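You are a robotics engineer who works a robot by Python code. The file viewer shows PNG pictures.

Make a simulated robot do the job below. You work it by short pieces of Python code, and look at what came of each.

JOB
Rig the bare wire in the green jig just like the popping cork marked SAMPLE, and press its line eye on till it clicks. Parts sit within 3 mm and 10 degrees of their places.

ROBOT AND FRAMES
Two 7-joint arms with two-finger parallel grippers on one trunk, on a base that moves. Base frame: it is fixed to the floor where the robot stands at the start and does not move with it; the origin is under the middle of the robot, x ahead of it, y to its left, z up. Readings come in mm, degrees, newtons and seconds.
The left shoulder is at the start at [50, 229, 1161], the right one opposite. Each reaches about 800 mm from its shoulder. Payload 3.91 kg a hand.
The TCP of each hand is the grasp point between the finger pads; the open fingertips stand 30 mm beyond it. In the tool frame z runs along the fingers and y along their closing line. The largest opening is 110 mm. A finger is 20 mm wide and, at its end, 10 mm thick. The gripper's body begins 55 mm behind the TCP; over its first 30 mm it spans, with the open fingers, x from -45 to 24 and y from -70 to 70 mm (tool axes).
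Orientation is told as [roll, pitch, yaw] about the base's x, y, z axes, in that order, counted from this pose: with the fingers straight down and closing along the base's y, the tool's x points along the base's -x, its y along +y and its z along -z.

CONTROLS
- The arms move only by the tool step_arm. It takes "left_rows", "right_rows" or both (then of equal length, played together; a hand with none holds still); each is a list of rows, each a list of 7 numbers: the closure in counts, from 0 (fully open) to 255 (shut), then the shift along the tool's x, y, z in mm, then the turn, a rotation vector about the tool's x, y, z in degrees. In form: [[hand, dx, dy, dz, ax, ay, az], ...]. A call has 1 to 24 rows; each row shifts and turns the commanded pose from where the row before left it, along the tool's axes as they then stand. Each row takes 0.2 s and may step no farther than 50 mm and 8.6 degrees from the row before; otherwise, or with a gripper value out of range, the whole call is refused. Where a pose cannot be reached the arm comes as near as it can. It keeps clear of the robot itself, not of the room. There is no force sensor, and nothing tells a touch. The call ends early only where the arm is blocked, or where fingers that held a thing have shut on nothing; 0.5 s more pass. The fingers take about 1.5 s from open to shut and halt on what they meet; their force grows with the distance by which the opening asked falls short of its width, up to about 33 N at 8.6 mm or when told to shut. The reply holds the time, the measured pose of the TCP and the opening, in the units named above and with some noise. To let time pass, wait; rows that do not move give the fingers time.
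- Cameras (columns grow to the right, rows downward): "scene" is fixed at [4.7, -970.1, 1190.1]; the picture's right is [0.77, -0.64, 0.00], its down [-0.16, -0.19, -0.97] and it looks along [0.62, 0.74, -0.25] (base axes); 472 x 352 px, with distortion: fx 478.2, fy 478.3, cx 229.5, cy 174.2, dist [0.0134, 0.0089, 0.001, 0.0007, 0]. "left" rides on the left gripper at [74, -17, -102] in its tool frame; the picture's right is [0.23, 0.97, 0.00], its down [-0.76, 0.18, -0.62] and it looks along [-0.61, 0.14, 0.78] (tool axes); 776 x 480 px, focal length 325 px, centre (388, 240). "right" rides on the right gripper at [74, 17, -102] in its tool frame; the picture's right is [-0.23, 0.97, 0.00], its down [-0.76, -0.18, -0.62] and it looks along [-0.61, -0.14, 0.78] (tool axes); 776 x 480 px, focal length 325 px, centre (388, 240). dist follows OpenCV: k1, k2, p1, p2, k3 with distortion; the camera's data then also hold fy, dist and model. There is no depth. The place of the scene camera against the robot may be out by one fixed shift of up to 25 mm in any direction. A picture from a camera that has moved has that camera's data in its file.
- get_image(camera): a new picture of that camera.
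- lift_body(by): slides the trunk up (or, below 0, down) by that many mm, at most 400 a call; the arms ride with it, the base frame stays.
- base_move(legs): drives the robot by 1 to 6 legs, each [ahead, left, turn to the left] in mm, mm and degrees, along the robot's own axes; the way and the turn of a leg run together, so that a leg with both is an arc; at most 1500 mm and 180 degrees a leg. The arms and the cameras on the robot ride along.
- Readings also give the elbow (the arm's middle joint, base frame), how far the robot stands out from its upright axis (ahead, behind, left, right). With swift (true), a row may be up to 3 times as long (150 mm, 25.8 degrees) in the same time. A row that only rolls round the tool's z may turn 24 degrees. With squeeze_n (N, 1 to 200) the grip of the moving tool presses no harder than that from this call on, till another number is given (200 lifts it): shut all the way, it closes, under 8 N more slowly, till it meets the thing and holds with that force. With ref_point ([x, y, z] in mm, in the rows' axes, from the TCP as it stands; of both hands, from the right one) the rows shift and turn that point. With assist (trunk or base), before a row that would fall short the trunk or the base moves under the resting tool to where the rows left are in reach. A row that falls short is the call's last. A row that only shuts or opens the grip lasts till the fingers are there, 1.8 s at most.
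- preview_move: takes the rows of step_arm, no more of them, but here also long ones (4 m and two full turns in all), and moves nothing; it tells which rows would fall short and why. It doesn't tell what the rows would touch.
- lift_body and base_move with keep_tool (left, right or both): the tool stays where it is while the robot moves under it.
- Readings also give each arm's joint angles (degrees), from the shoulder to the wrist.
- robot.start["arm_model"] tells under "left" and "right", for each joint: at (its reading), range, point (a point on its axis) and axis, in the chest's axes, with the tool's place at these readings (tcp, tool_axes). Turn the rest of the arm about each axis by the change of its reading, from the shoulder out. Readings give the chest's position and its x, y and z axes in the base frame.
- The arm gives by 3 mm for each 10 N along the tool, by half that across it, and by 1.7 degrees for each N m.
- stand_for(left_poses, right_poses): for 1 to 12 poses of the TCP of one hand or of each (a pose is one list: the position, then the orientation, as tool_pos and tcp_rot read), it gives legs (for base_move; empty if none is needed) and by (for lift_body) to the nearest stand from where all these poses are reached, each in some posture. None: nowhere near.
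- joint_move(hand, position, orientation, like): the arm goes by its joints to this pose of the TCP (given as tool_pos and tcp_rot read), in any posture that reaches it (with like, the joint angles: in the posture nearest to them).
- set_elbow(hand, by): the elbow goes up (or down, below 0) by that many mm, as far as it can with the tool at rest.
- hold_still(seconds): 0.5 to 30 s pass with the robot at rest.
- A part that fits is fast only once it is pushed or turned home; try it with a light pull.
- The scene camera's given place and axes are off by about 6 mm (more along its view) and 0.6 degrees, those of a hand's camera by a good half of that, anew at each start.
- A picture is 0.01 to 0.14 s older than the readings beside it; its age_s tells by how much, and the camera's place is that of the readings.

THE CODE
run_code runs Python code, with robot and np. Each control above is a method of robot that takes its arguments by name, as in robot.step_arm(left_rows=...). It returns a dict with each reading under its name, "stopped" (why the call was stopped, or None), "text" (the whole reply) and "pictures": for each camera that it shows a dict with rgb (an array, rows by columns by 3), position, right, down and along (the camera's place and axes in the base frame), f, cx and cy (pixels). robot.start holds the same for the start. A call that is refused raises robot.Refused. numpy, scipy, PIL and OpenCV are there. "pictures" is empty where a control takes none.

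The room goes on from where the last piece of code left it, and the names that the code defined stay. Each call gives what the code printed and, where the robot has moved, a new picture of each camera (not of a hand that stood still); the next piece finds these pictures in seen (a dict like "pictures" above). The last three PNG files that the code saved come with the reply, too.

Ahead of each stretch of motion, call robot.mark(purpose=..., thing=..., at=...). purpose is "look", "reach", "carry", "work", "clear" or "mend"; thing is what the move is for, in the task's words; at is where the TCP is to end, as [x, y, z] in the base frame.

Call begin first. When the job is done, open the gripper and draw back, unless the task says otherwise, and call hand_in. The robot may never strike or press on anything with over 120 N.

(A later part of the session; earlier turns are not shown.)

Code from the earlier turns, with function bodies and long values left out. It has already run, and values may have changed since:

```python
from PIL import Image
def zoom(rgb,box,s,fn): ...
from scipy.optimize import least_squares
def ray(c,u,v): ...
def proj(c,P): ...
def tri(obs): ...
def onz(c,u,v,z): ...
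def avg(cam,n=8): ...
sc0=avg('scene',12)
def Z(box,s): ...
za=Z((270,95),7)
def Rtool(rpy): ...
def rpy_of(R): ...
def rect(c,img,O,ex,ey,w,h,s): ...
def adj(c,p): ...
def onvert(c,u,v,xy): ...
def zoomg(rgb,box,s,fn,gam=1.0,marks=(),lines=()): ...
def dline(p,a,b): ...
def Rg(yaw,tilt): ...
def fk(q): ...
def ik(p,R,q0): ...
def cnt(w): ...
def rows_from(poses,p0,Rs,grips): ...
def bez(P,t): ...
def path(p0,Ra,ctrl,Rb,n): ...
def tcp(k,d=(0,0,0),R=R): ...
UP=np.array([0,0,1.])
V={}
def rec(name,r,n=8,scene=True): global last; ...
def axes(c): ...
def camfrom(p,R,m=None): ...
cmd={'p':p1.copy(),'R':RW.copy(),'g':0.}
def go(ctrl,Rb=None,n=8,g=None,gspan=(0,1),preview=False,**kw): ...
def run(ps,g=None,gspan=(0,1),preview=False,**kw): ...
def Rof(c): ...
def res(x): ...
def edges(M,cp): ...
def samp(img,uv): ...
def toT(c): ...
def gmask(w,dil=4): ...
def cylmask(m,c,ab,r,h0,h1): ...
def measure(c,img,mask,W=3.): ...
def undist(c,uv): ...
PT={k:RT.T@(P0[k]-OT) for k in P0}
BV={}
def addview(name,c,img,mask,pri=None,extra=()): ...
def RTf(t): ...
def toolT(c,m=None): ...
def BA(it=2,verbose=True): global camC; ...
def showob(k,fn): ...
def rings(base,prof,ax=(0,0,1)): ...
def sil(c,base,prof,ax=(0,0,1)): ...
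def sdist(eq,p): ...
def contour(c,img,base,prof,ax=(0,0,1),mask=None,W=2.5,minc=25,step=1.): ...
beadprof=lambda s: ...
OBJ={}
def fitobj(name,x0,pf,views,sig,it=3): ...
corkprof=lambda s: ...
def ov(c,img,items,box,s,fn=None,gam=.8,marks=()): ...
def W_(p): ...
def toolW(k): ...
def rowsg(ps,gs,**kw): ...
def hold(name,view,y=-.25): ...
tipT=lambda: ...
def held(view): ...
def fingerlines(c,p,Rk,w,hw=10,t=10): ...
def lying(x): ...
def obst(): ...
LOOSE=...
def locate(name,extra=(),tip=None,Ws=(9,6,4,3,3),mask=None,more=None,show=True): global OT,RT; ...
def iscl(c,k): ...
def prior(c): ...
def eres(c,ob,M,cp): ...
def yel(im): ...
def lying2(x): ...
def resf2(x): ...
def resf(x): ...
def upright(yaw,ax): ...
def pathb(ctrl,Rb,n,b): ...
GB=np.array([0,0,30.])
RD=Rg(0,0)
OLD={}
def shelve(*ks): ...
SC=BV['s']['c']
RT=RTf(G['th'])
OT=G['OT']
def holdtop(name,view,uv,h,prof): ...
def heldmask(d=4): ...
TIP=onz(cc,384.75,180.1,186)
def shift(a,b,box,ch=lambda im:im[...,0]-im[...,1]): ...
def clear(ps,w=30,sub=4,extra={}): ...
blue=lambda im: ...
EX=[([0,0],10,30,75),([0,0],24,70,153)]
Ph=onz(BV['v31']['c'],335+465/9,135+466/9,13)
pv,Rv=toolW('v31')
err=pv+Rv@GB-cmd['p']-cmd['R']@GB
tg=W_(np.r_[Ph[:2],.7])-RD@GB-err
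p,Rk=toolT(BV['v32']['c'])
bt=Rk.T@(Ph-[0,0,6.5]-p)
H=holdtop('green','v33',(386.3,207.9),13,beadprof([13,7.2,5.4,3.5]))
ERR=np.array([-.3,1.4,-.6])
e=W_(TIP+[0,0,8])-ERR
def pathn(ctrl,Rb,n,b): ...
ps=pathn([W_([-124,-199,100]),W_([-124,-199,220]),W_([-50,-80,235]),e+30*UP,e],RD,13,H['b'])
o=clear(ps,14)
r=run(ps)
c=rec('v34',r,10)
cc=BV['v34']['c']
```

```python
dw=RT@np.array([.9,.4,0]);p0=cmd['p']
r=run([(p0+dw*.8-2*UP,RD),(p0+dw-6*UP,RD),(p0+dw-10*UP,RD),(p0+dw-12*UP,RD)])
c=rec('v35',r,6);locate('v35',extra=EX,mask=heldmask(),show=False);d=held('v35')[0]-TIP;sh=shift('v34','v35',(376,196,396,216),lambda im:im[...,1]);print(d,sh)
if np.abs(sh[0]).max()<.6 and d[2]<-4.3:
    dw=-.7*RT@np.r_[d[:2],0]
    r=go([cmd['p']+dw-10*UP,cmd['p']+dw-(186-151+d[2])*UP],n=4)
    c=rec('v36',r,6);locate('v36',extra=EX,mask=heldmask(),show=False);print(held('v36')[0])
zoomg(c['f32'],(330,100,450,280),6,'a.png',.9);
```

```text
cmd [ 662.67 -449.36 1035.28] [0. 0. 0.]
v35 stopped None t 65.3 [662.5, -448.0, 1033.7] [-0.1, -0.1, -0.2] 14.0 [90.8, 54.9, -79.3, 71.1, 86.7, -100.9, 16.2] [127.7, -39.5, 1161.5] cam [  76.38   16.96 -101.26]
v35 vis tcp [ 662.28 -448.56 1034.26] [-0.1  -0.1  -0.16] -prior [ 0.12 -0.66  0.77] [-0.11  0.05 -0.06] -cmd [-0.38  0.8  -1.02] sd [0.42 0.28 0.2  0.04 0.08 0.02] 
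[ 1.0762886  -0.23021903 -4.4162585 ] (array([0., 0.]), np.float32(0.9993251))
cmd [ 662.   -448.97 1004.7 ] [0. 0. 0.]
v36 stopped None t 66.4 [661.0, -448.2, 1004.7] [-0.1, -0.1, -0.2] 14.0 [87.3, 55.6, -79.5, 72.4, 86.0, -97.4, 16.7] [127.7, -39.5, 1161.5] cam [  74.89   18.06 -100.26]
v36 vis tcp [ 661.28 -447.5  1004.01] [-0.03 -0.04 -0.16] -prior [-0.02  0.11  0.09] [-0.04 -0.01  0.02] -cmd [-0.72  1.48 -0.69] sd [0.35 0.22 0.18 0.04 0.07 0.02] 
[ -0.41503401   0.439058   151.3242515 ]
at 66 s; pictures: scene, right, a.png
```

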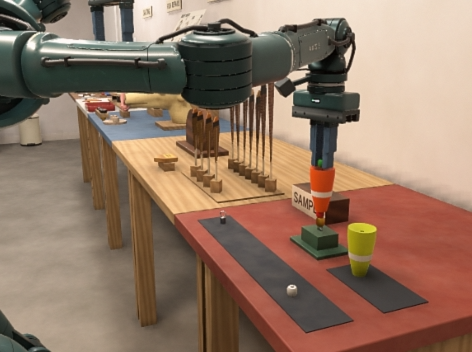

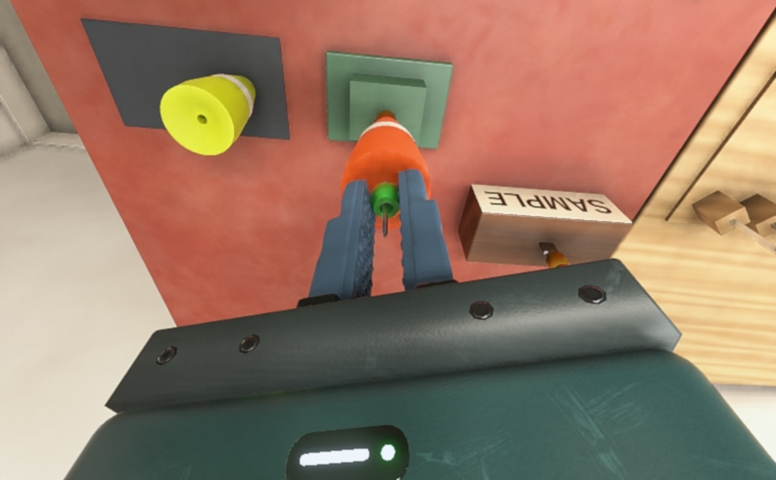

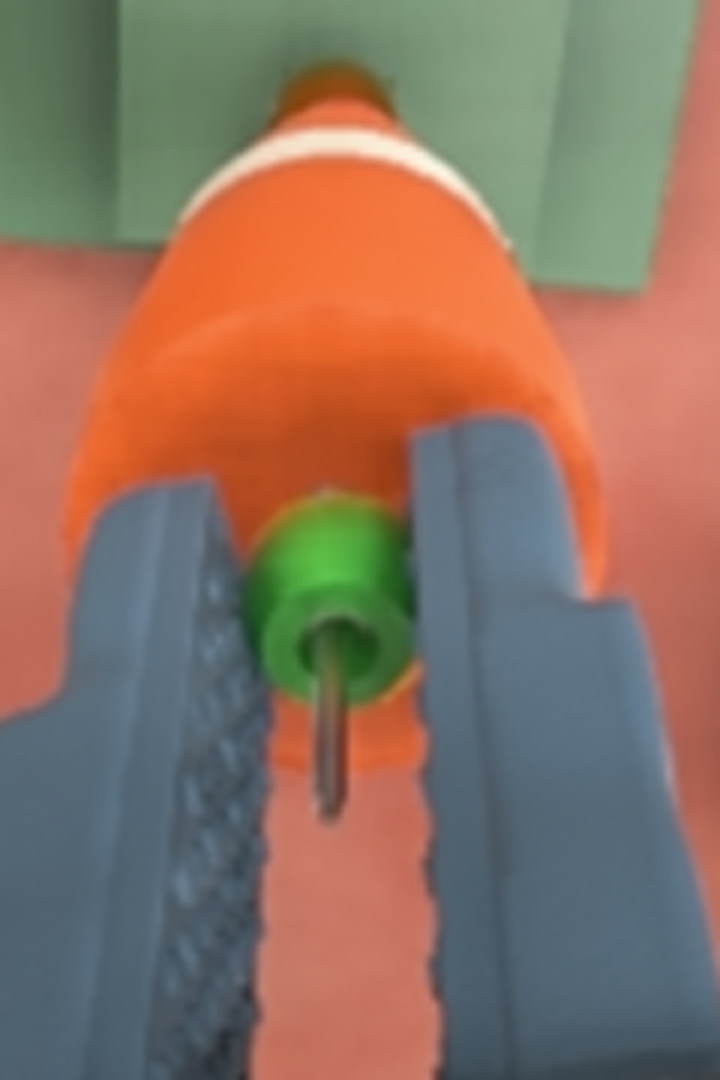

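```python
z2_=Z((696,0),10);z7=Z((600,155),14);z11=Z((590,0),8);z14=Z((570,0),5)
ringobs=[(BV['v2']['c'],np.array([z2_(*p) for p in[(418,630),(435,535),(520,465),(640,410),(740,405),(778,470),(755,570),(660,665),(535,708),(440,692)]])),
(BV['v7']['c'],np.array([z7(*p) for p in[(478,600),(560,510),(680,472),(800,468),(900,495),(925,560),(850,650),(700,705),(560,708),(485,675)]]))]
def ringpts(x):
    e=np.array([np.cos(np.radians(x[3])),np.sin(np.radians(x[3])),0]);t=np.linspace(0,2*np.pi,400)
    return x[:3]+x[4]*(np.outer(np.cos(t),e)+np.outer(np.sin(t),UP))
def rres(x,obs): return np.concatenate([np.linalg.norm(proj(c_,ringpts(x))[None]-o[:,None],axis=2).min(1) for c_,o in obs])
s=min((least_squares(rres,[-120.5,180.5,19,y,6],args=(ringobs,),diff_step=1e-3) for y in(60,90,120)),key=lambda s:s.cost);print('loose ring',s.x.round(2),s.cost);xr=s.x
eyeprof=lambda s:[(0,s[1]),(s[0],s[1])]
ims=[]
for k in('v2','v8','v17'):
    c_=BV[k]['c'];u,v=proj(c_,[xr[0],xr[1],13]);u=int(min(u,731));v=int(max(v,45));rg=rings([xr[0],xr[1],0],eyeprof([14,6]))
    ims.append(zoomg(V[k]['f32'],(u-45,v-45,u+45,v+45),6,None,.7,lines=[proj(c_,ringpts(xr))]+[proj(c_,q) for q in rg]))
Image.fromarray(np.hstack(ims)).save('a.png')
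fitobj('sample',OBJ['sample']['x'],corkprof,['v5','v27','s'],np.array([5,5,5,.3]+[.2]*7),3);so=OBJ['sample']
c11=OLD['v11']['c'];sob=[(c11,np.array([z11(*p) for p in[(250,925),(268,875),(310,845),(365,835),(405,855),(408,895),(375,945),(325,973),(275,970)]]))]
for y in(45,90,135,170):
    s=least_squares(lambda x:rres(np.r_[so['base'][:2],x],sob),[221,y,6],diff_step=1e-3);print('sample ring',s.x.round(2),round(s.cost,2))
print('eye bottom on sample',onvert(c11,*z11(376,648),so['base']),onvert(BV['v5']['c'],520+241/3,741/3,so['base']),onvert(SC,*za(369,190),so['base']))
c14=toT(camfrom(*prior(V['v14'])))
ims=[]
for c_,im,hw in((c11,V['v11']['f32'],30),(c14,V['v14']['f32'],30),(SC,sc0['f32'],15)):
    u,v=proj(c_,np.r_[so['base'][:2],214]).astype(int);rg=rings(np.r_[so['base'][:2],202.3],eyeprof([14,6]))
    ims.append(zoomg(im,(u-hw,v-hw,u+hw,v+hw),240//hw,None,1.3,lines=[proj(c_,ringpts(np.r_[so['base'][:2],202.3+xr[2],90,xr[4]]))]+[proj(c_,q) for q in rg]))
Image.fromarray(np.hstack(ims)).save('b.png')
```

```text
loose ring [-120.72  179.03   20.15  153.68    6.08] 2.391641220740612
sample [ 99.07 159.1   97.82  79.54  10.32  13.01  15.75  17.76  19.25  21.31  21.68] {'v5': (249, -0.03, 0.1), 'v27': (120, 0.03, 0.21), 's': (104, -0.05, 0.19)}
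sample ring [222.3   97.09   5.75] 0.16
sample ring [222.29  98.47   5.75] 0.16
sample ring [222.32  98.17   5.74] 0.15
sample ring [222.29  97.41   5.74] 0.17
eye bottom on sample [ 99.00626696 159.21527612 202.25219395] [ 98.97039198 159.34470728 202.28228919] [ 99.00537468 159.14528514 202.25315512]
at 66 s; pictures: a.png, b.png
```

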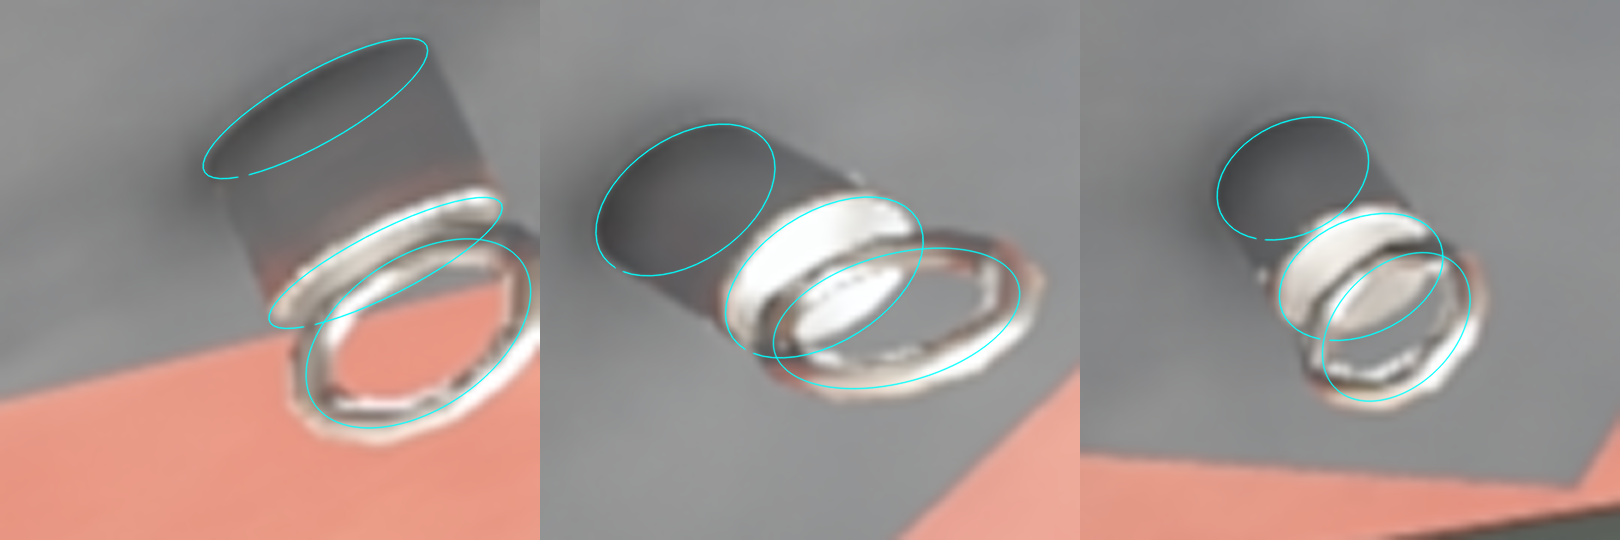

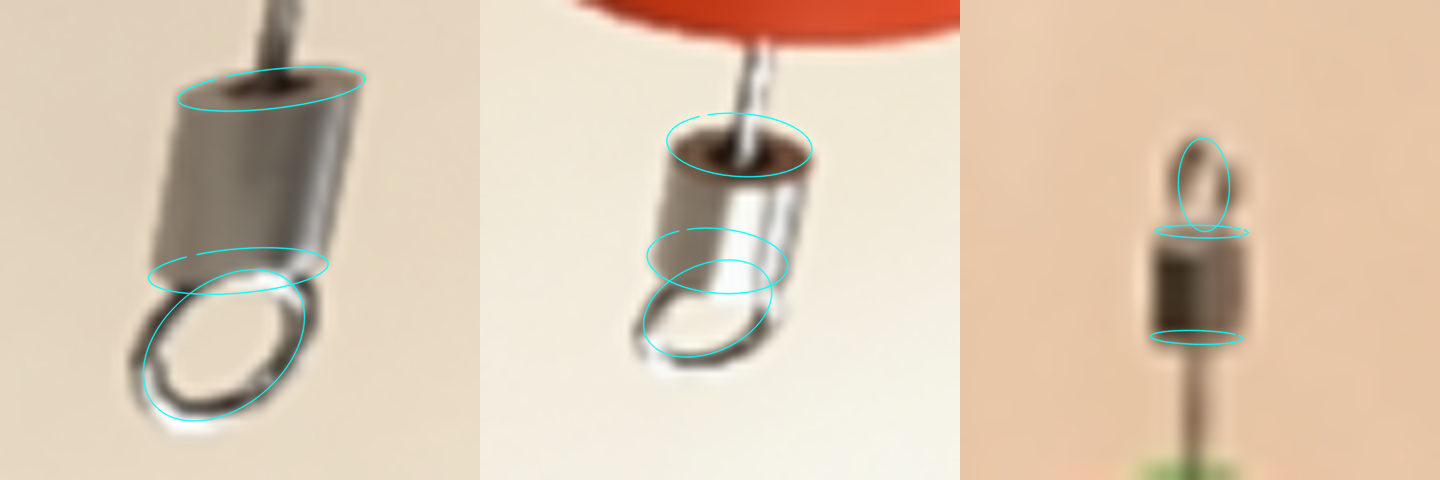

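```python
print('nearest float stands',onz(SC,216,191,0),onz(SC,270,190,0))
RE=Rg(-15,0);RP=Rg(-15-63.7,0)
e=W_([xr[0],xr[1],38])-[0,.7,.5]
ps=pathn([W_([0,0,235]),W_([-60,30,225]),W_([-120,175,150]),e+40*UP,e],RE,12,GB);o=clear(ps,26);assert o['wire'][0]>7 and o['sample'][0]>30
print([(RT.T@(p+R_@GB-OT)).round(0) for p,R_ in ps])
run(ps[1::2]+[(e+[0,0,-8],RE),(e+[30,-20,190],Rg(-40,0)),(W_([0,0,235]),RP),(W_([0,0,190]),RP)],preview=True)
robot.mark(purpose='clear',thing='green bead',at=list(map(float,cmd['p'])))
r=rowsg([(cmd['p'],cmd['R'])],[cnt(27)])
c=rec('v37',r,6);locate('v37',extra=EX,show=False)
robot.mark(purpose='reach',thing='line eye',at=list(map(float,e-7*UP)))
r=run(ps)
c=rec('v38',r,8);locate('v38',extra=EX)
def eyeov(k,base,yaw,box,s,fn=None,gam=.7,c_=None,im=None,marks=()):
    c_=c_ or BV[k]['c'];im=V[k]['f32'] if im is None else im;base=np.array(base,float)
    return zoomg(im,box,s,fn,gam,marks=marks,lines=[proj(c_,ringpts(np.r_[base+[0,0,20],yaw,6]))]+[proj(c_,np.r_[q,q[:1]]) for q in rings(base,eyeprof([14,6]))])
Image.fromarray(np.hstack([eyeov('v38',[xr[0],xr[1],0],xr[3],(360,135,410,200),14),zoomg(c['f32'],(360,135,410,200),14,None,.7)])).save('a.png')
zoomg(c['scene']['f32'],(290,100,360,245),8,'b.png');
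```

```text
nearest float stands [-54.25740636 400.74410923   0.        ] [ 77.1594651  355.34499629   0.        ]
{'wire': (5.8, 'fR'), 'sample': (86.6, 'body'), 'yellow': (102.9, 'fR'), 'jig': (122.4, 'lip'), 'block': (140.9, 'fL'), 'white': (217.6, 'fR'), 'eye': (11.9, 'fL'), 'rig': (3.6, 'fL'), 'rim': (3.5, 'fR')}
Traceback (most recent call last):
  File "code55", line 5, in <module>
    ps=pathn([W_([0,0,235]),W_([-60,30,225]),W_([-120,175,150]),e+40*UP,e],RE,12,GB);o=clear(ps,26);assert o['wire'][0]>7 and o['sample'][0]>30
                                                                                                           ^^^^^^^^^^^^^^^^^^^^^^^^^^^^^^^^^^^^
AssertionError
at 66 s; pictures: none, as the robot has not moved
```

```python
ps=pathn([W_([0,-1,245]),W_([-60,-5,225]),W_([-120,175,150]),e+40*UP,e],RE,12,GB);o=clear(ps,26);assert o['wire'][0]>7 and o['sample'][0]>30
run(ps[1::2]+[(e+[0,0,-8],RE),(e+[30,-20,190],Rg(-40,0)),(W_([0,0,235]),RP),(W_([0,0,190]),RP)],preview=True)
robot.mark(purpose='clear',thing='green bead',at=list(map(float,cmd['p'])))
r=rowsg([(cmd['p'],cmd['R'])],[cnt(27)])
c=rec('v37',r,6);locate('v37',extra=EX,show=False)
robot.mark(purpose='reach',thing='line eye',at=list(map(float,e-7*UP)))
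r=run(ps)
c=rec('v38',r,8);locate('v38',extra=EX)
def eyeov(k,base,yaw,box,s,fn=None,gam=.7,c_=None,im=None,marks=()):
    c_=c_ or BV[k]['c'];im=V[k]['f32'] if im is None else im;base=np.array(base,float)
    return zoomg(im,box,s,fn,gam,marks=marks,lines=[proj(c_,ringpts(np.r_[base+[0,0,20],yaw,6]))]+[proj(c_,np.r_[q,q[:1]]) for q in rings(base,eyeprof([14,6]))])
Image.fromarray(np.hstack([eyeov('v38',[xr[0],xr[1],0],xr[3],(360,135,410,200),14),zoomg(c['f32'],(360,135,410,200),14,None,.7)])).save('a.png')
zoomg(c['scene']['f32'],(290,100,360,245),8,'b.png');
```

```text
{'wire': (10.3, 'fR'), 'sample': (86.6, 'body'), 'yellow': (102.9, 'fR'), 'jig': (122.4, 'fR'), 'block': (140.8, 'fL'), 'white': (217.6, 'fR'), 'eye': (11.9, 'fL'), 'rig': (3.6, 'fL'), 'rim': (3.4, 'fL')}
every row is in reach
cmd [ 662.   -448.97 1004.7 ] [0. 0. 0.]
v37 stopped None t 67.0 [661.0, -448.2, 1004.6] [-0.1, -0.1, -0.2] 26.7 [87.3, 55.6, -79.5, 72.5, 86.0, -97.4, 16.7] [127.7, -39.5, 1161.5] cam [  74.89   18.06 -100.26]
v37 vis tcp [ 661.08 -447.53 1003.74] [-0.03 -0.06 -0.16] -prior [-0.23  0.07 -0.08] [-0.05 -0.02  0.03] -cmd [-0.93  1.44 -0.96] sd [0.35 0.22 0.18 0.04 0.07 0.02] 
cmd [ 603.5  -241.09  888.98] [  0.   0. -15.]
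v38 stopped None t 70.7 [601.3, -239.7, 886.6] [-0.4, -0.2, -14.7] 26.7 [76.7, 43.6, -86.9, 97.1, 79.5, -85.4, 68.5] [128.0, -38.9, 1160.3] cam [  73.08   17.96 -102.88]
v38 vis tcp [ 603.38 -240.2   887.09] [ -0.21  -0.17 -14.61] -prior [ 0.79 -0.73 -0.03] [ 0.05 -0.06  0.06] -cmd [-0.12  0.9  -1.89] sd [0.21 0.21 0.27 0.05 0.08 0.02] {'m1F': (302, 0.05), 'm1B': (197, -0.12), 'm1L': (80, -0.02), 'm2F': (48, 0.06), 'm2B': (24, -0.1), 'm2L': (43, -0.01), 'pF': (8, -0.07), 'pR': (20, 0.1), 'bBF': (40, 0.08)}
at 71 s; pictures: scene, right, a.png, b.png
```

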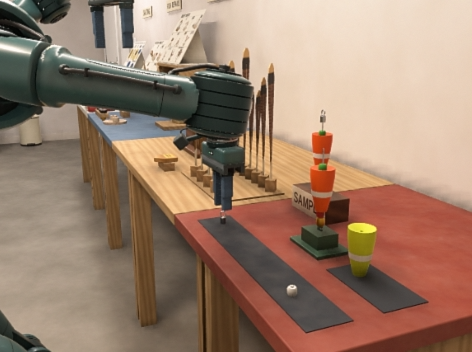

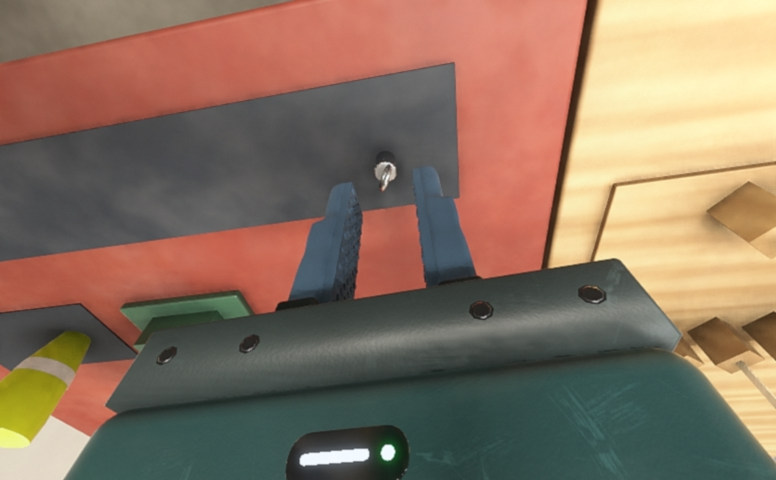

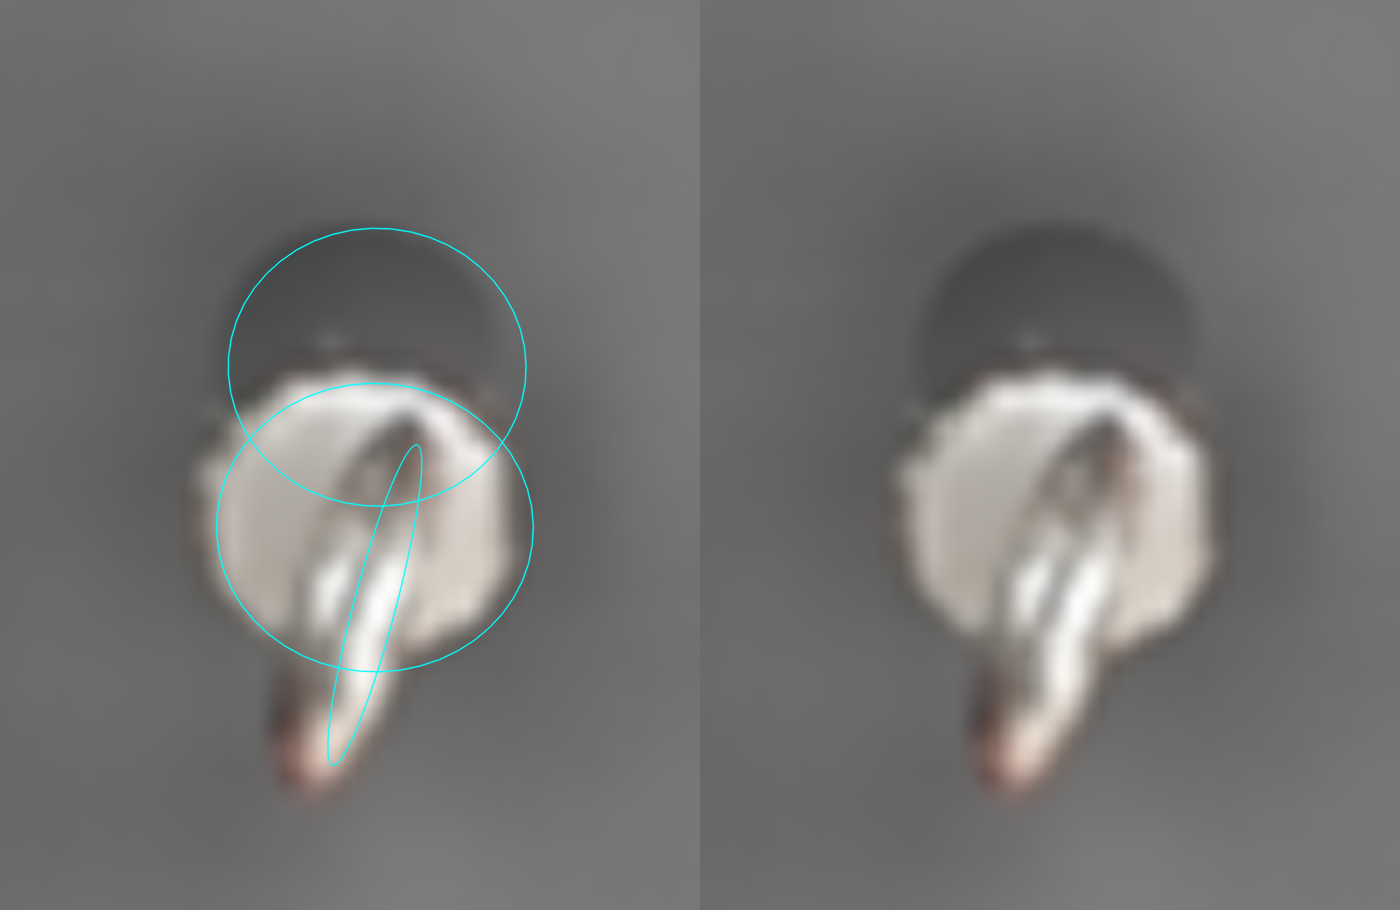

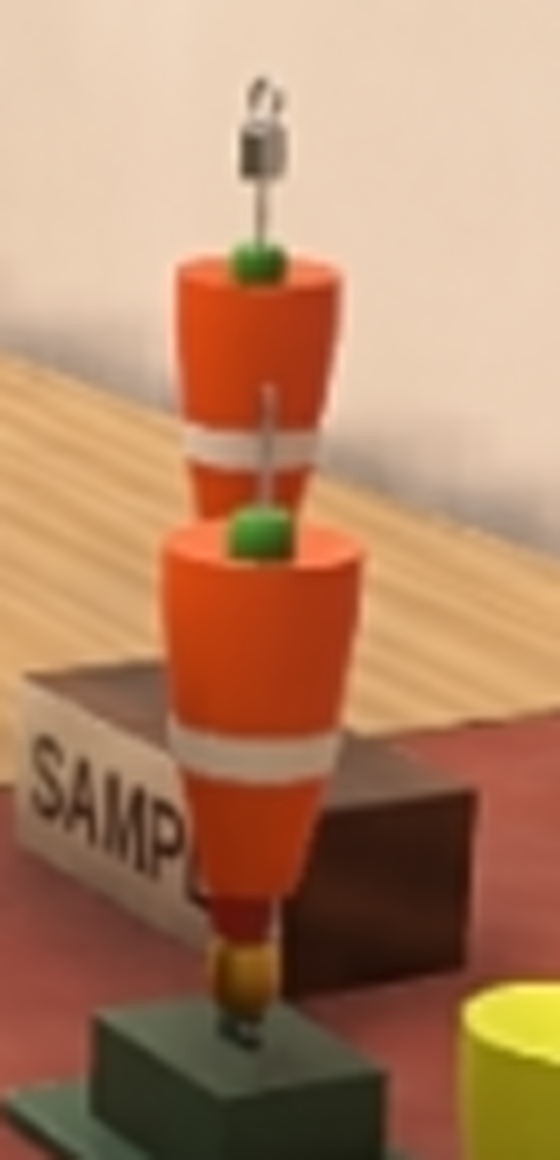

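```python
Ph=onz(BV['v38']['c'],385.4,171.8,13.8);print(Ph)
pv,Rv=toolW('v38');err=pv+Rv@GB-cmd['p']-cmd['R']@GB;print(err)
tg=W_(np.r_[Ph[:2],.8])-RE@GB-err*[1,1,.8]
r=go([tg+14*UP,tg],n=5,g=cnt(22))
c=rec('v39',r);locate('v39',extra=EX,show=False)
p,Rk=toolT(BV['v39']['c']);bt=Rk.T@(Ph-[0,0,6.8]-p);print('eye in tool',bt,'tip h',(p+Rk@GB)[2])
if abs(bt[0])<2 and abs(bt[1])<1.2 and bt[2]<24.7:
    r=rowsg([(cmd['p'],cmd['R'])],[255],squeeze_n=10)
    c=rec('v40',r);locate('v40',extra=EX,show=False)
    Image.fromarray(np.hstack([eyeov(k,np.r_[Ph[:2],0],xr[3],(362,180,412,245),10) for k in('v39','v40')]+[zoomg(c['f32'],(362,180,412,245),10,None,.7)])).save('a.png')
```

```text
[-121.37113543  178.40189135   13.8       ]
[-0.06326266  0.76654435 -1.89084152]
cmd [ 602.74 -241.55  853.8 ] [  0.   0. -15.]
v39 stopped None t 72.2 [601.8, -239.9, 852.2] [0.0, -0.2, -15.3] 21.1 [73.0, 43.0, -88.0, 95.2, 76.6, -81.7, 68.3] [128.0, -39.0, 1160.3] cam [ 75.08  16.89 -99.96]
v39 vis tcp [ 602.48 -240.93  852.51] [  0.03  -0.2  -15.08] -prior [ 0.45 -0.95  1.2 ] [ 0.07 -0.08  0.  ] -cmd [-0.26  0.63 -1.29] sd [0.18 0.2  0.23 0.06 0.07 0.02] 
eye in tool [-0.07037902  0.1721787  24.02248587] tip h 1.0221694330880666
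cmd [ 602.74 -241.55  853.8 ] [  0.   0. -15.]
v40 stopped None t 73.4 [601.7, -239.8, 852.2] [0.0, -0.2, -15.3] 11.3 [73.0, 43.0, -88.0, 95.2, 76.6, -81.7, 68.3] [128.0, -39.0, 1160.3] cam [ 75.06  16.8  -99.96]
v40 vis tcp [ 602.43 -240.83  852.48] [  0.04  -0.16 -15.07] -prior [ 0.51 -0.92  1.19] [ 0.08 -0.05  0.01] -cmd [-0.31  0.72 -1.31] sd [0.18 0.19 0.22 0.05 0.07 0.02]
at 73 s; pictures: scene, right, a.png
```

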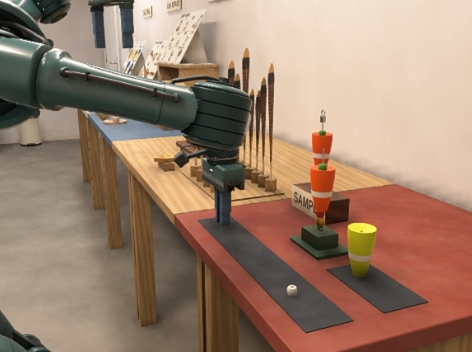

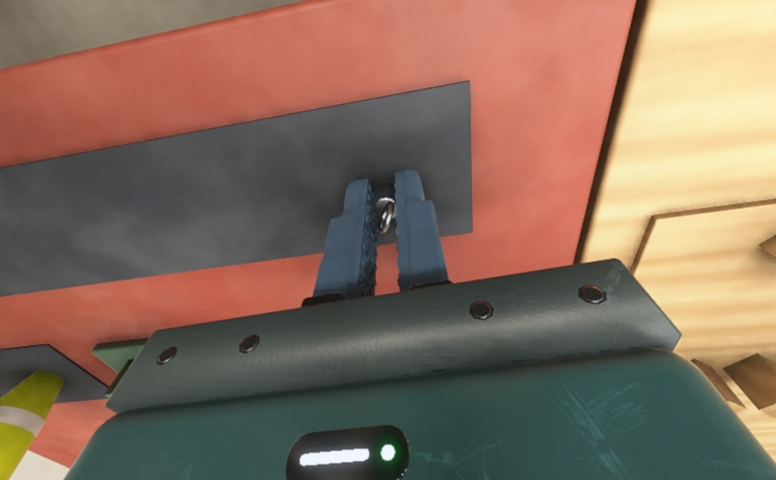

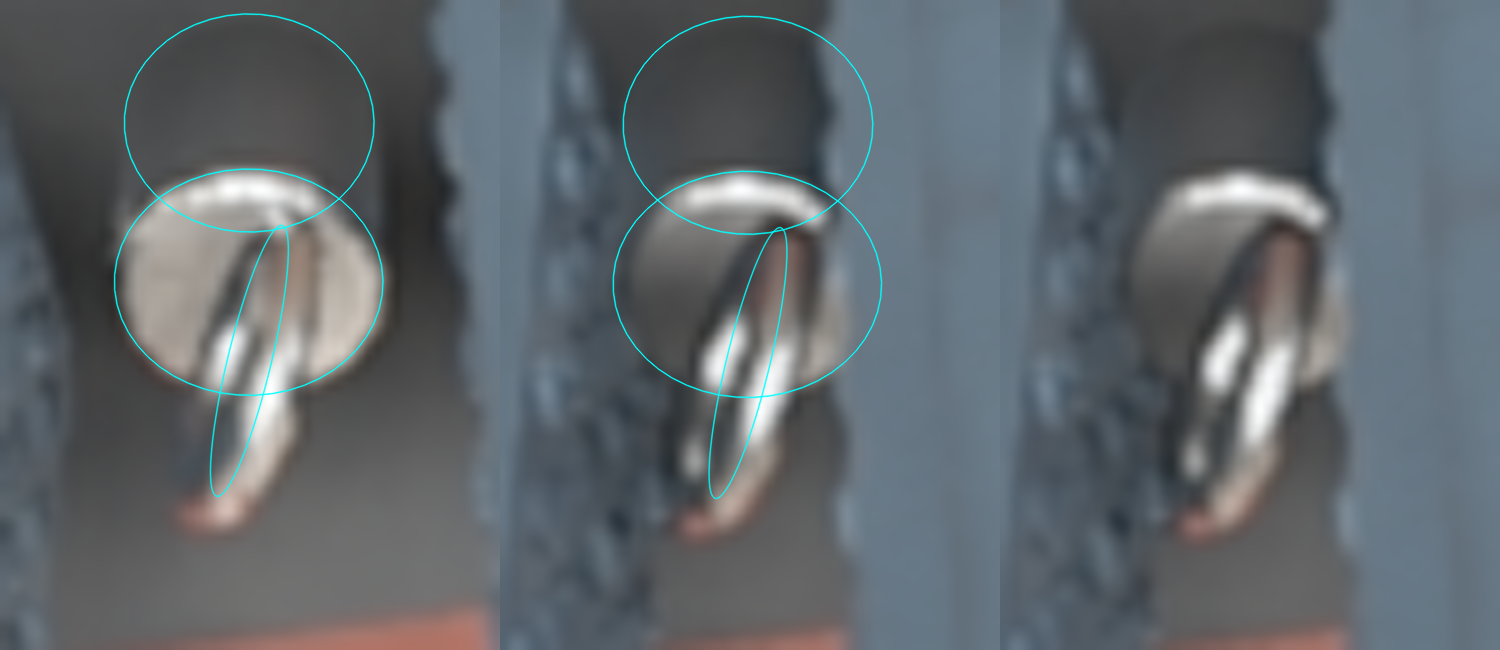

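```python
H=holdtop('eye','v40',(386.5,208.4),14,eyeprof([14,6]));LOOSE.pop('eye');PT['eye']=np.zeros(3)
RP=Rg(-77,0);e=W_(TIP+[0,0,15])-[-.8,1.2,-1]
ps=pathn([W_([-121,178,130]),W_([-115,165,220]),W_([-45,60,238]),e+25*UP,e],RP,13,H['b']);o=clear(ps,12);assert o['wire'][0]>8 and o['sample'][0]>30
robot.mark(purpose='carry',thing='line eye onto the wire',at=list(map(float,W_([0,0,210]))))
r=run(ps)
c=rec('v41',r,12);locate('v41',extra=EX,mask=heldmask(8))
print(held('v41')[0]-TIP,held('v41')[2]);cc=BV['v41']['c']
Image.fromarray(np.hstack([eyeov('v41',held('v41')[0],90,(355,135,420,245),10,marks=[proj(cc,TIP)]),zoomg(c['f32'],(355,135,420,245),10,None,.7)])).save('a.png')
Image.fromarray(np.hstack([ov(SC,c['scene']['f32'],it,(305,120,345,175),16,marks=[proj(SC,TIP)]) for it in([held('v41')],[])])).save('b.png')
```

```text
[-121.56  178.33    0.  ] [ 0.05  0.02 31.  ] [-0.003  0.001 -1.   ]
{'wire': (17.9, 'fR'), 'sample': (89.9, 'lip'), 'yellow': (145.2, 'fR'), 'jig': (99.8, 'lip'), 'block': (146.2, 'body'), 'white': (243.4, 'lip'), 'rig': (49.2, 'fR'), 'rim': (52.0, 'fL')}
cmd [ 662.63 -449.5  1054.48] [  0.   0. -77.]
v41 stopped None t 76.3 [659.7, -450.7, 1054.5] [0.0, 0.1, -76.8] 11.3 [93.2, 54.5, -78.7, 70.2, 87.1, -103.6, 92.4] [128.0, -39.0, 1159.8] cam [ 74.07  17.33 -99.67]
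v41 vis tcp [ 660.47 -448.91 1053.78] [  0.11  -0.15 -76.73] -prior [0.44 2.67 0.17] [-0.04 -0.12  0.06] -cmd [-2.15  0.59 -0.7 ] sd [0.48 0.39 0.31 0.07 0.08 0.03] {'m1F': (145, -0.16), 'm1B': (157, 0.48), 'm1R': (37, -0.05), 'm2F': (39, -0.04), 'm2L': (16, -0.11), 'pF': (72, -0.55), 'pB': (40, 0.29), 'pR': (5, -0.05), 'pL': (49, 0.83), 'bTF': (20, 0.0), 'bBF': (23, 0.41), 'lR': (8, -0.13)}
[-1.00274476 -1.04223548 15.29559653] [-0.00097195 -0.00073084  0.99999926]
at 76 s; pictures: scene, right, a.png, b.png
```

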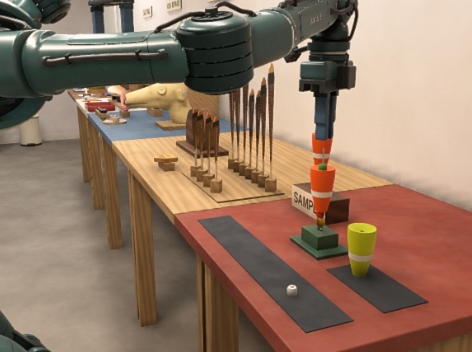

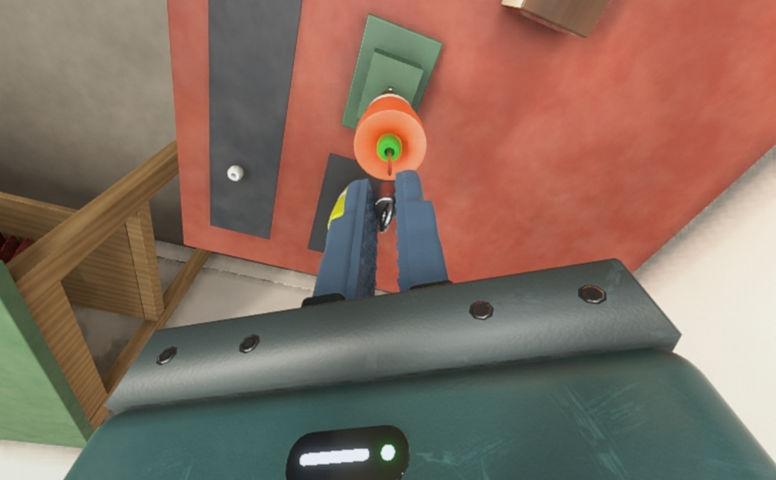

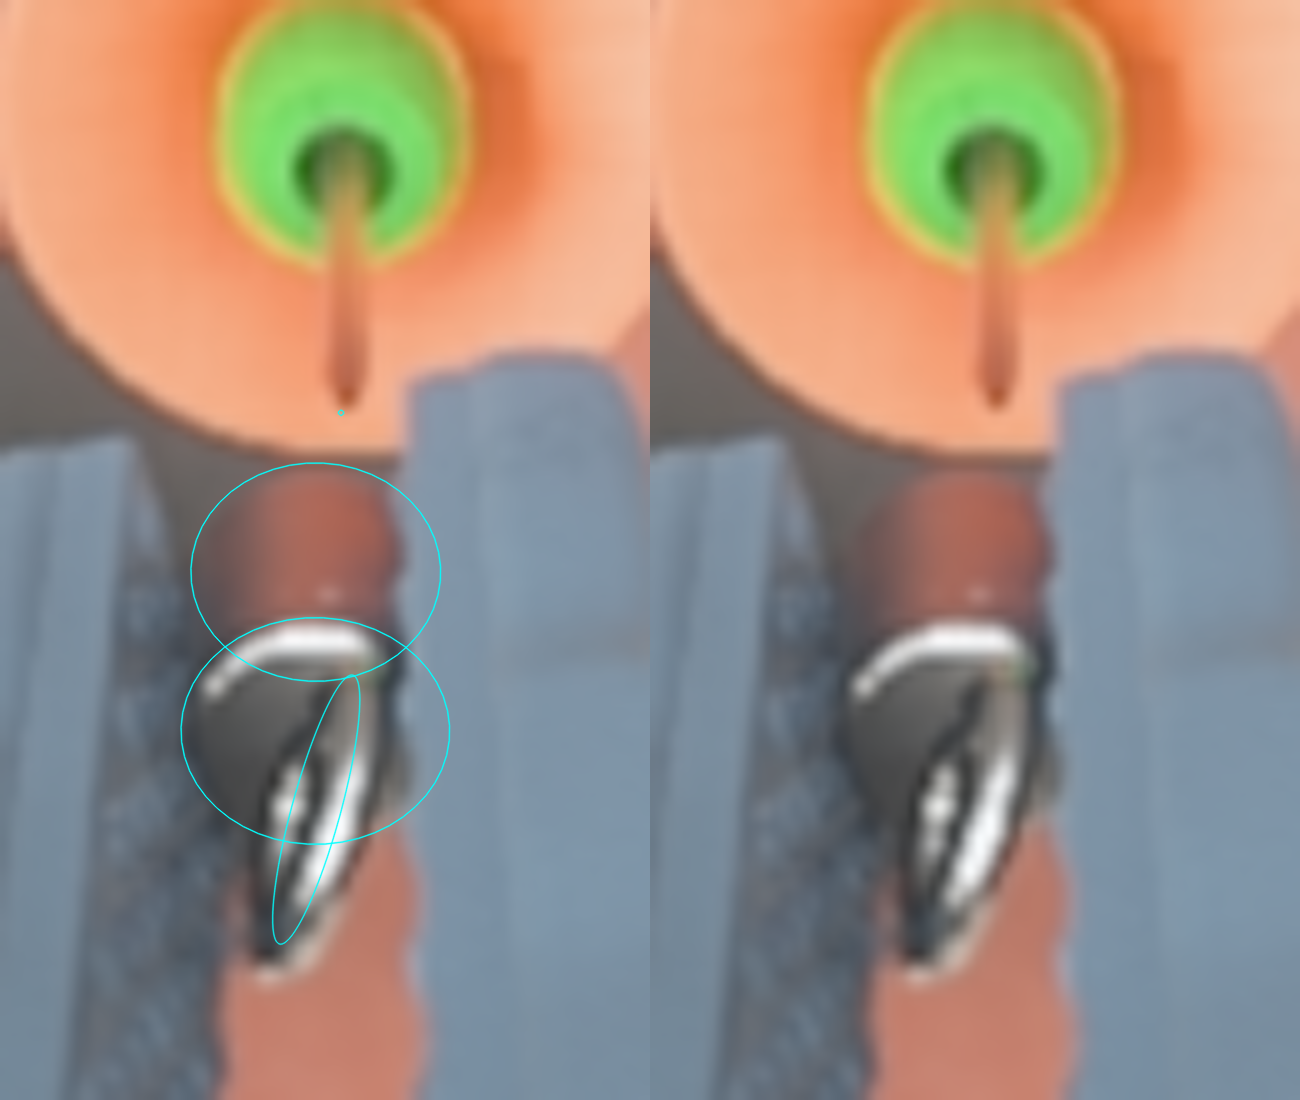

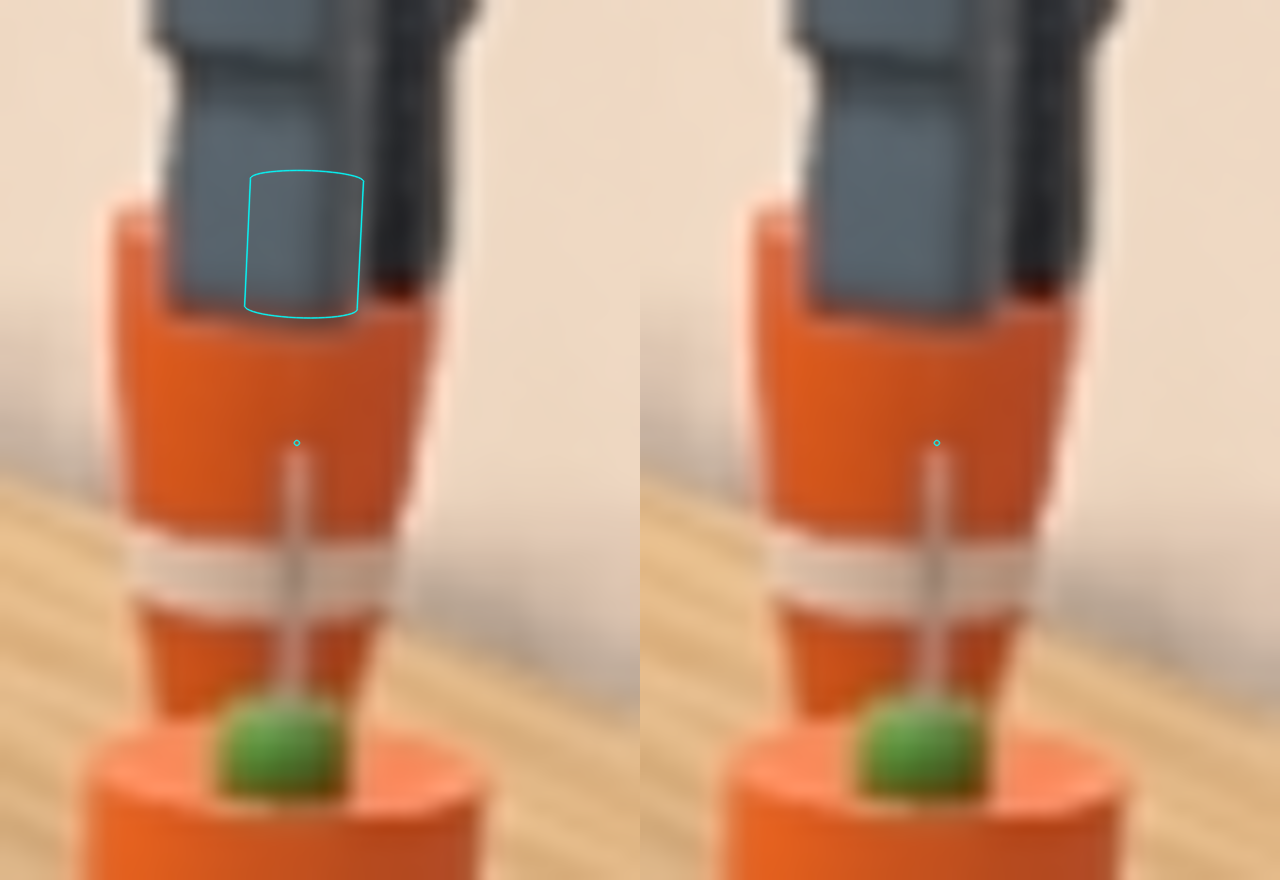

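```python
TIP2=onz(cc,389.7,174.9,186);GR=onz(cc,389.5,152.2,159);print(TIP2,GR)
d=TIP2-held('v41')[0];print(d);dw=RT@np.r_[d[:2],0]*.85
r=go([cmd['p']+dw-4*UP,cmd['p']+dw-8*UP,cmd['p']+dw+(d[2]+1.5)*UP],n=4)
c=rec('v42',r,12);locate('v42',extra=EX,mask=heldmask(8))
print(held('v42')[0]-TIP2);cc=BV['v42']['c']
Image.fromarray(np.hstack([eyeov('v42',held('v42')[0],90,(355,135,420,245),10,marks=[proj(cc,TIP2),proj(cc,GR),proj(cc,TIP2-[0,0,14])]),zoomg(c['f32'],(355,135,420,245),10,None,.7)])).save('a.png')
```

```text
[ -0.11907105   0.7842112  186.        ] [ -0.26971211   1.38064083 159.        ]
[  1.04485724   1.87986898 -15.29559653]
cmd [ 663.97 -448.26 1040.69] [  0.   0. -77.]
v42 stopped None t 77.4 [662.9, -448.0, 1039.7] [0.0, 0.0, -76.7] 11.3 [91.5, 54.5, -78.8, 70.6, 86.7, -101.9, 92.6] [128.0, -39.0, 1159.8] cam [  75.49   15.38 -100.  ]
v42 vis tcp [ 663.1  -446.95 1039.38] [  0.09  -0.2  -76.62] -prior [0.84 1.32 0.52] [-0.15 -0.06 -0.07] -cmd [-0.88  1.31 -1.3 ] sd [0.44 0.34 0.23 0.06 0.08 0.03] {'m1F': (150, -0.12), 'm1B': (162, 0.6), 'm1R': (39, -0.04), 'm2F': (35, -0.01), 'm2L': (11, -0.12), 'pF': (74, -0.61), 'pB': (42, 0.27), 'pR': (6, -0.07), 'pL': (51, 0.96), 'bTF': (24, -0.09), 'bBF': (28, 0.15), 'lT': (4, 0.05), 'lR': (10, -0.07)}
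[0.83867237 0.77430288 0.89975929]
at 77 s; pictures: scene, right, a.png
```

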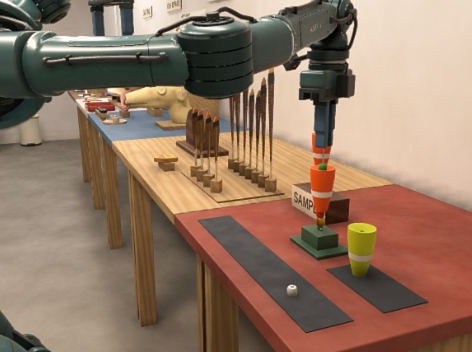

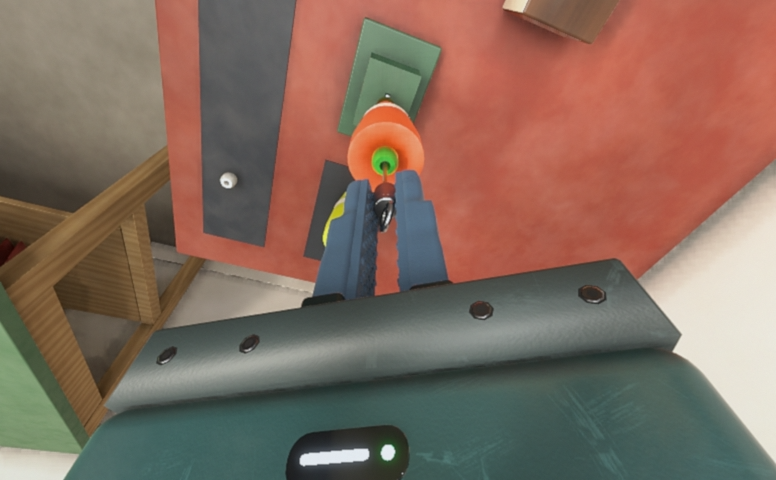

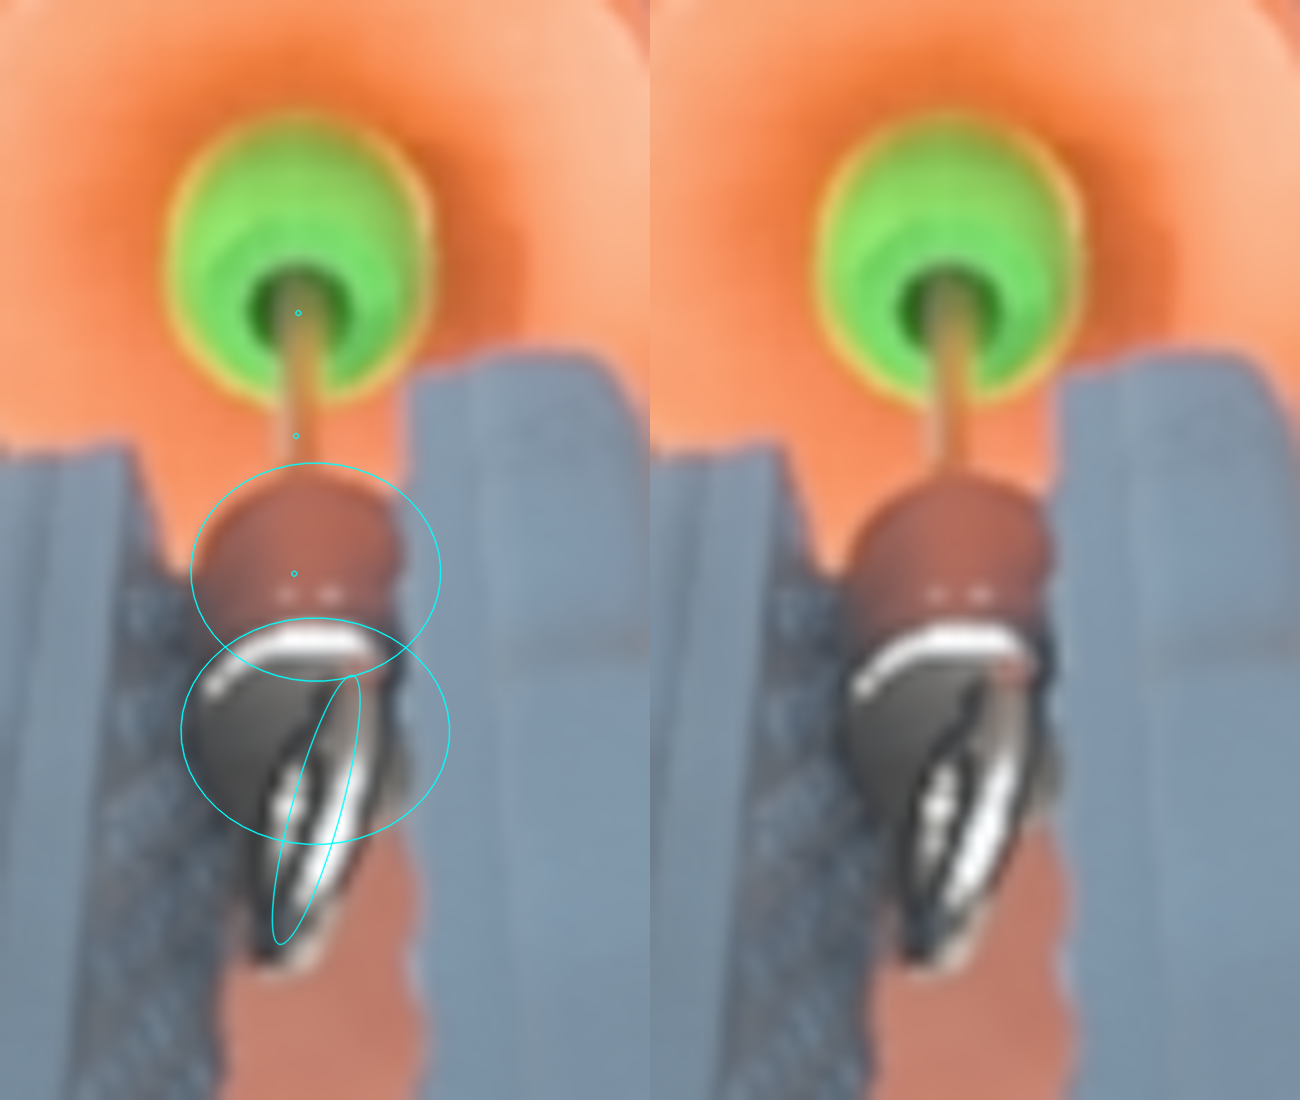

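```python
dw=RT@np.array([-.6,-.4,0]);p0=cmd['p']
r=run([(p0+dw-.7*UP,RP),(p0+dw-4*UP,RP),(p0+dw-6*UP,RP)])
gray=lambda im:im.mean(2)
def chk(k,r):
    global c
    c=rec(k,r,10);locate(k,extra=EX,mask=heldmask(8),show=False);cc=BV[k]['c']
    print('eye foot - tip',(held(k)[0]-TIP2).round(2),'slip px',shift('v42',k,(378,194,392,212),gray))
    Image.fromarray(np.hstack([eyeov(k,held(k)[0],90,(355,135,420,255),9,marks=[proj(cc,GR)]),zoomg(c['f32'],(355,135,420,255),9,None,.7)])).save('a.png')
chk('v43',r)
```

```text
cmd [ 663.28 -448.45 1034.69] [  0.   0. -77.]
v43 stopped None t 78.2 [662.6, -447.7, 1034.7] [0.0, 0.1, -76.7] 11.3 [90.9, 54.7, -78.8, 70.9, 86.6, -101.3, 92.7] [128.0, -39.0, 1159.8] cam [ 74.82  15.9  -99.97]
v43 vis tcp [ 662.69 -447.03 1034.59] [  0.07  -0.2  -76.6 ] -prior [0.53 1.29 0.68] [-0.17 -0.07  0.12] -cmd [-0.59  1.43 -0.1 ] sd [0.43 0.33 0.22 0.06 0.08 0.03] 
eye foot - tip [ 0.47  0.57 -3.89] slip px (array([0., 0.]), np.float32(0.99856496))
at 78 s; pictures: scene, right, a.png
```

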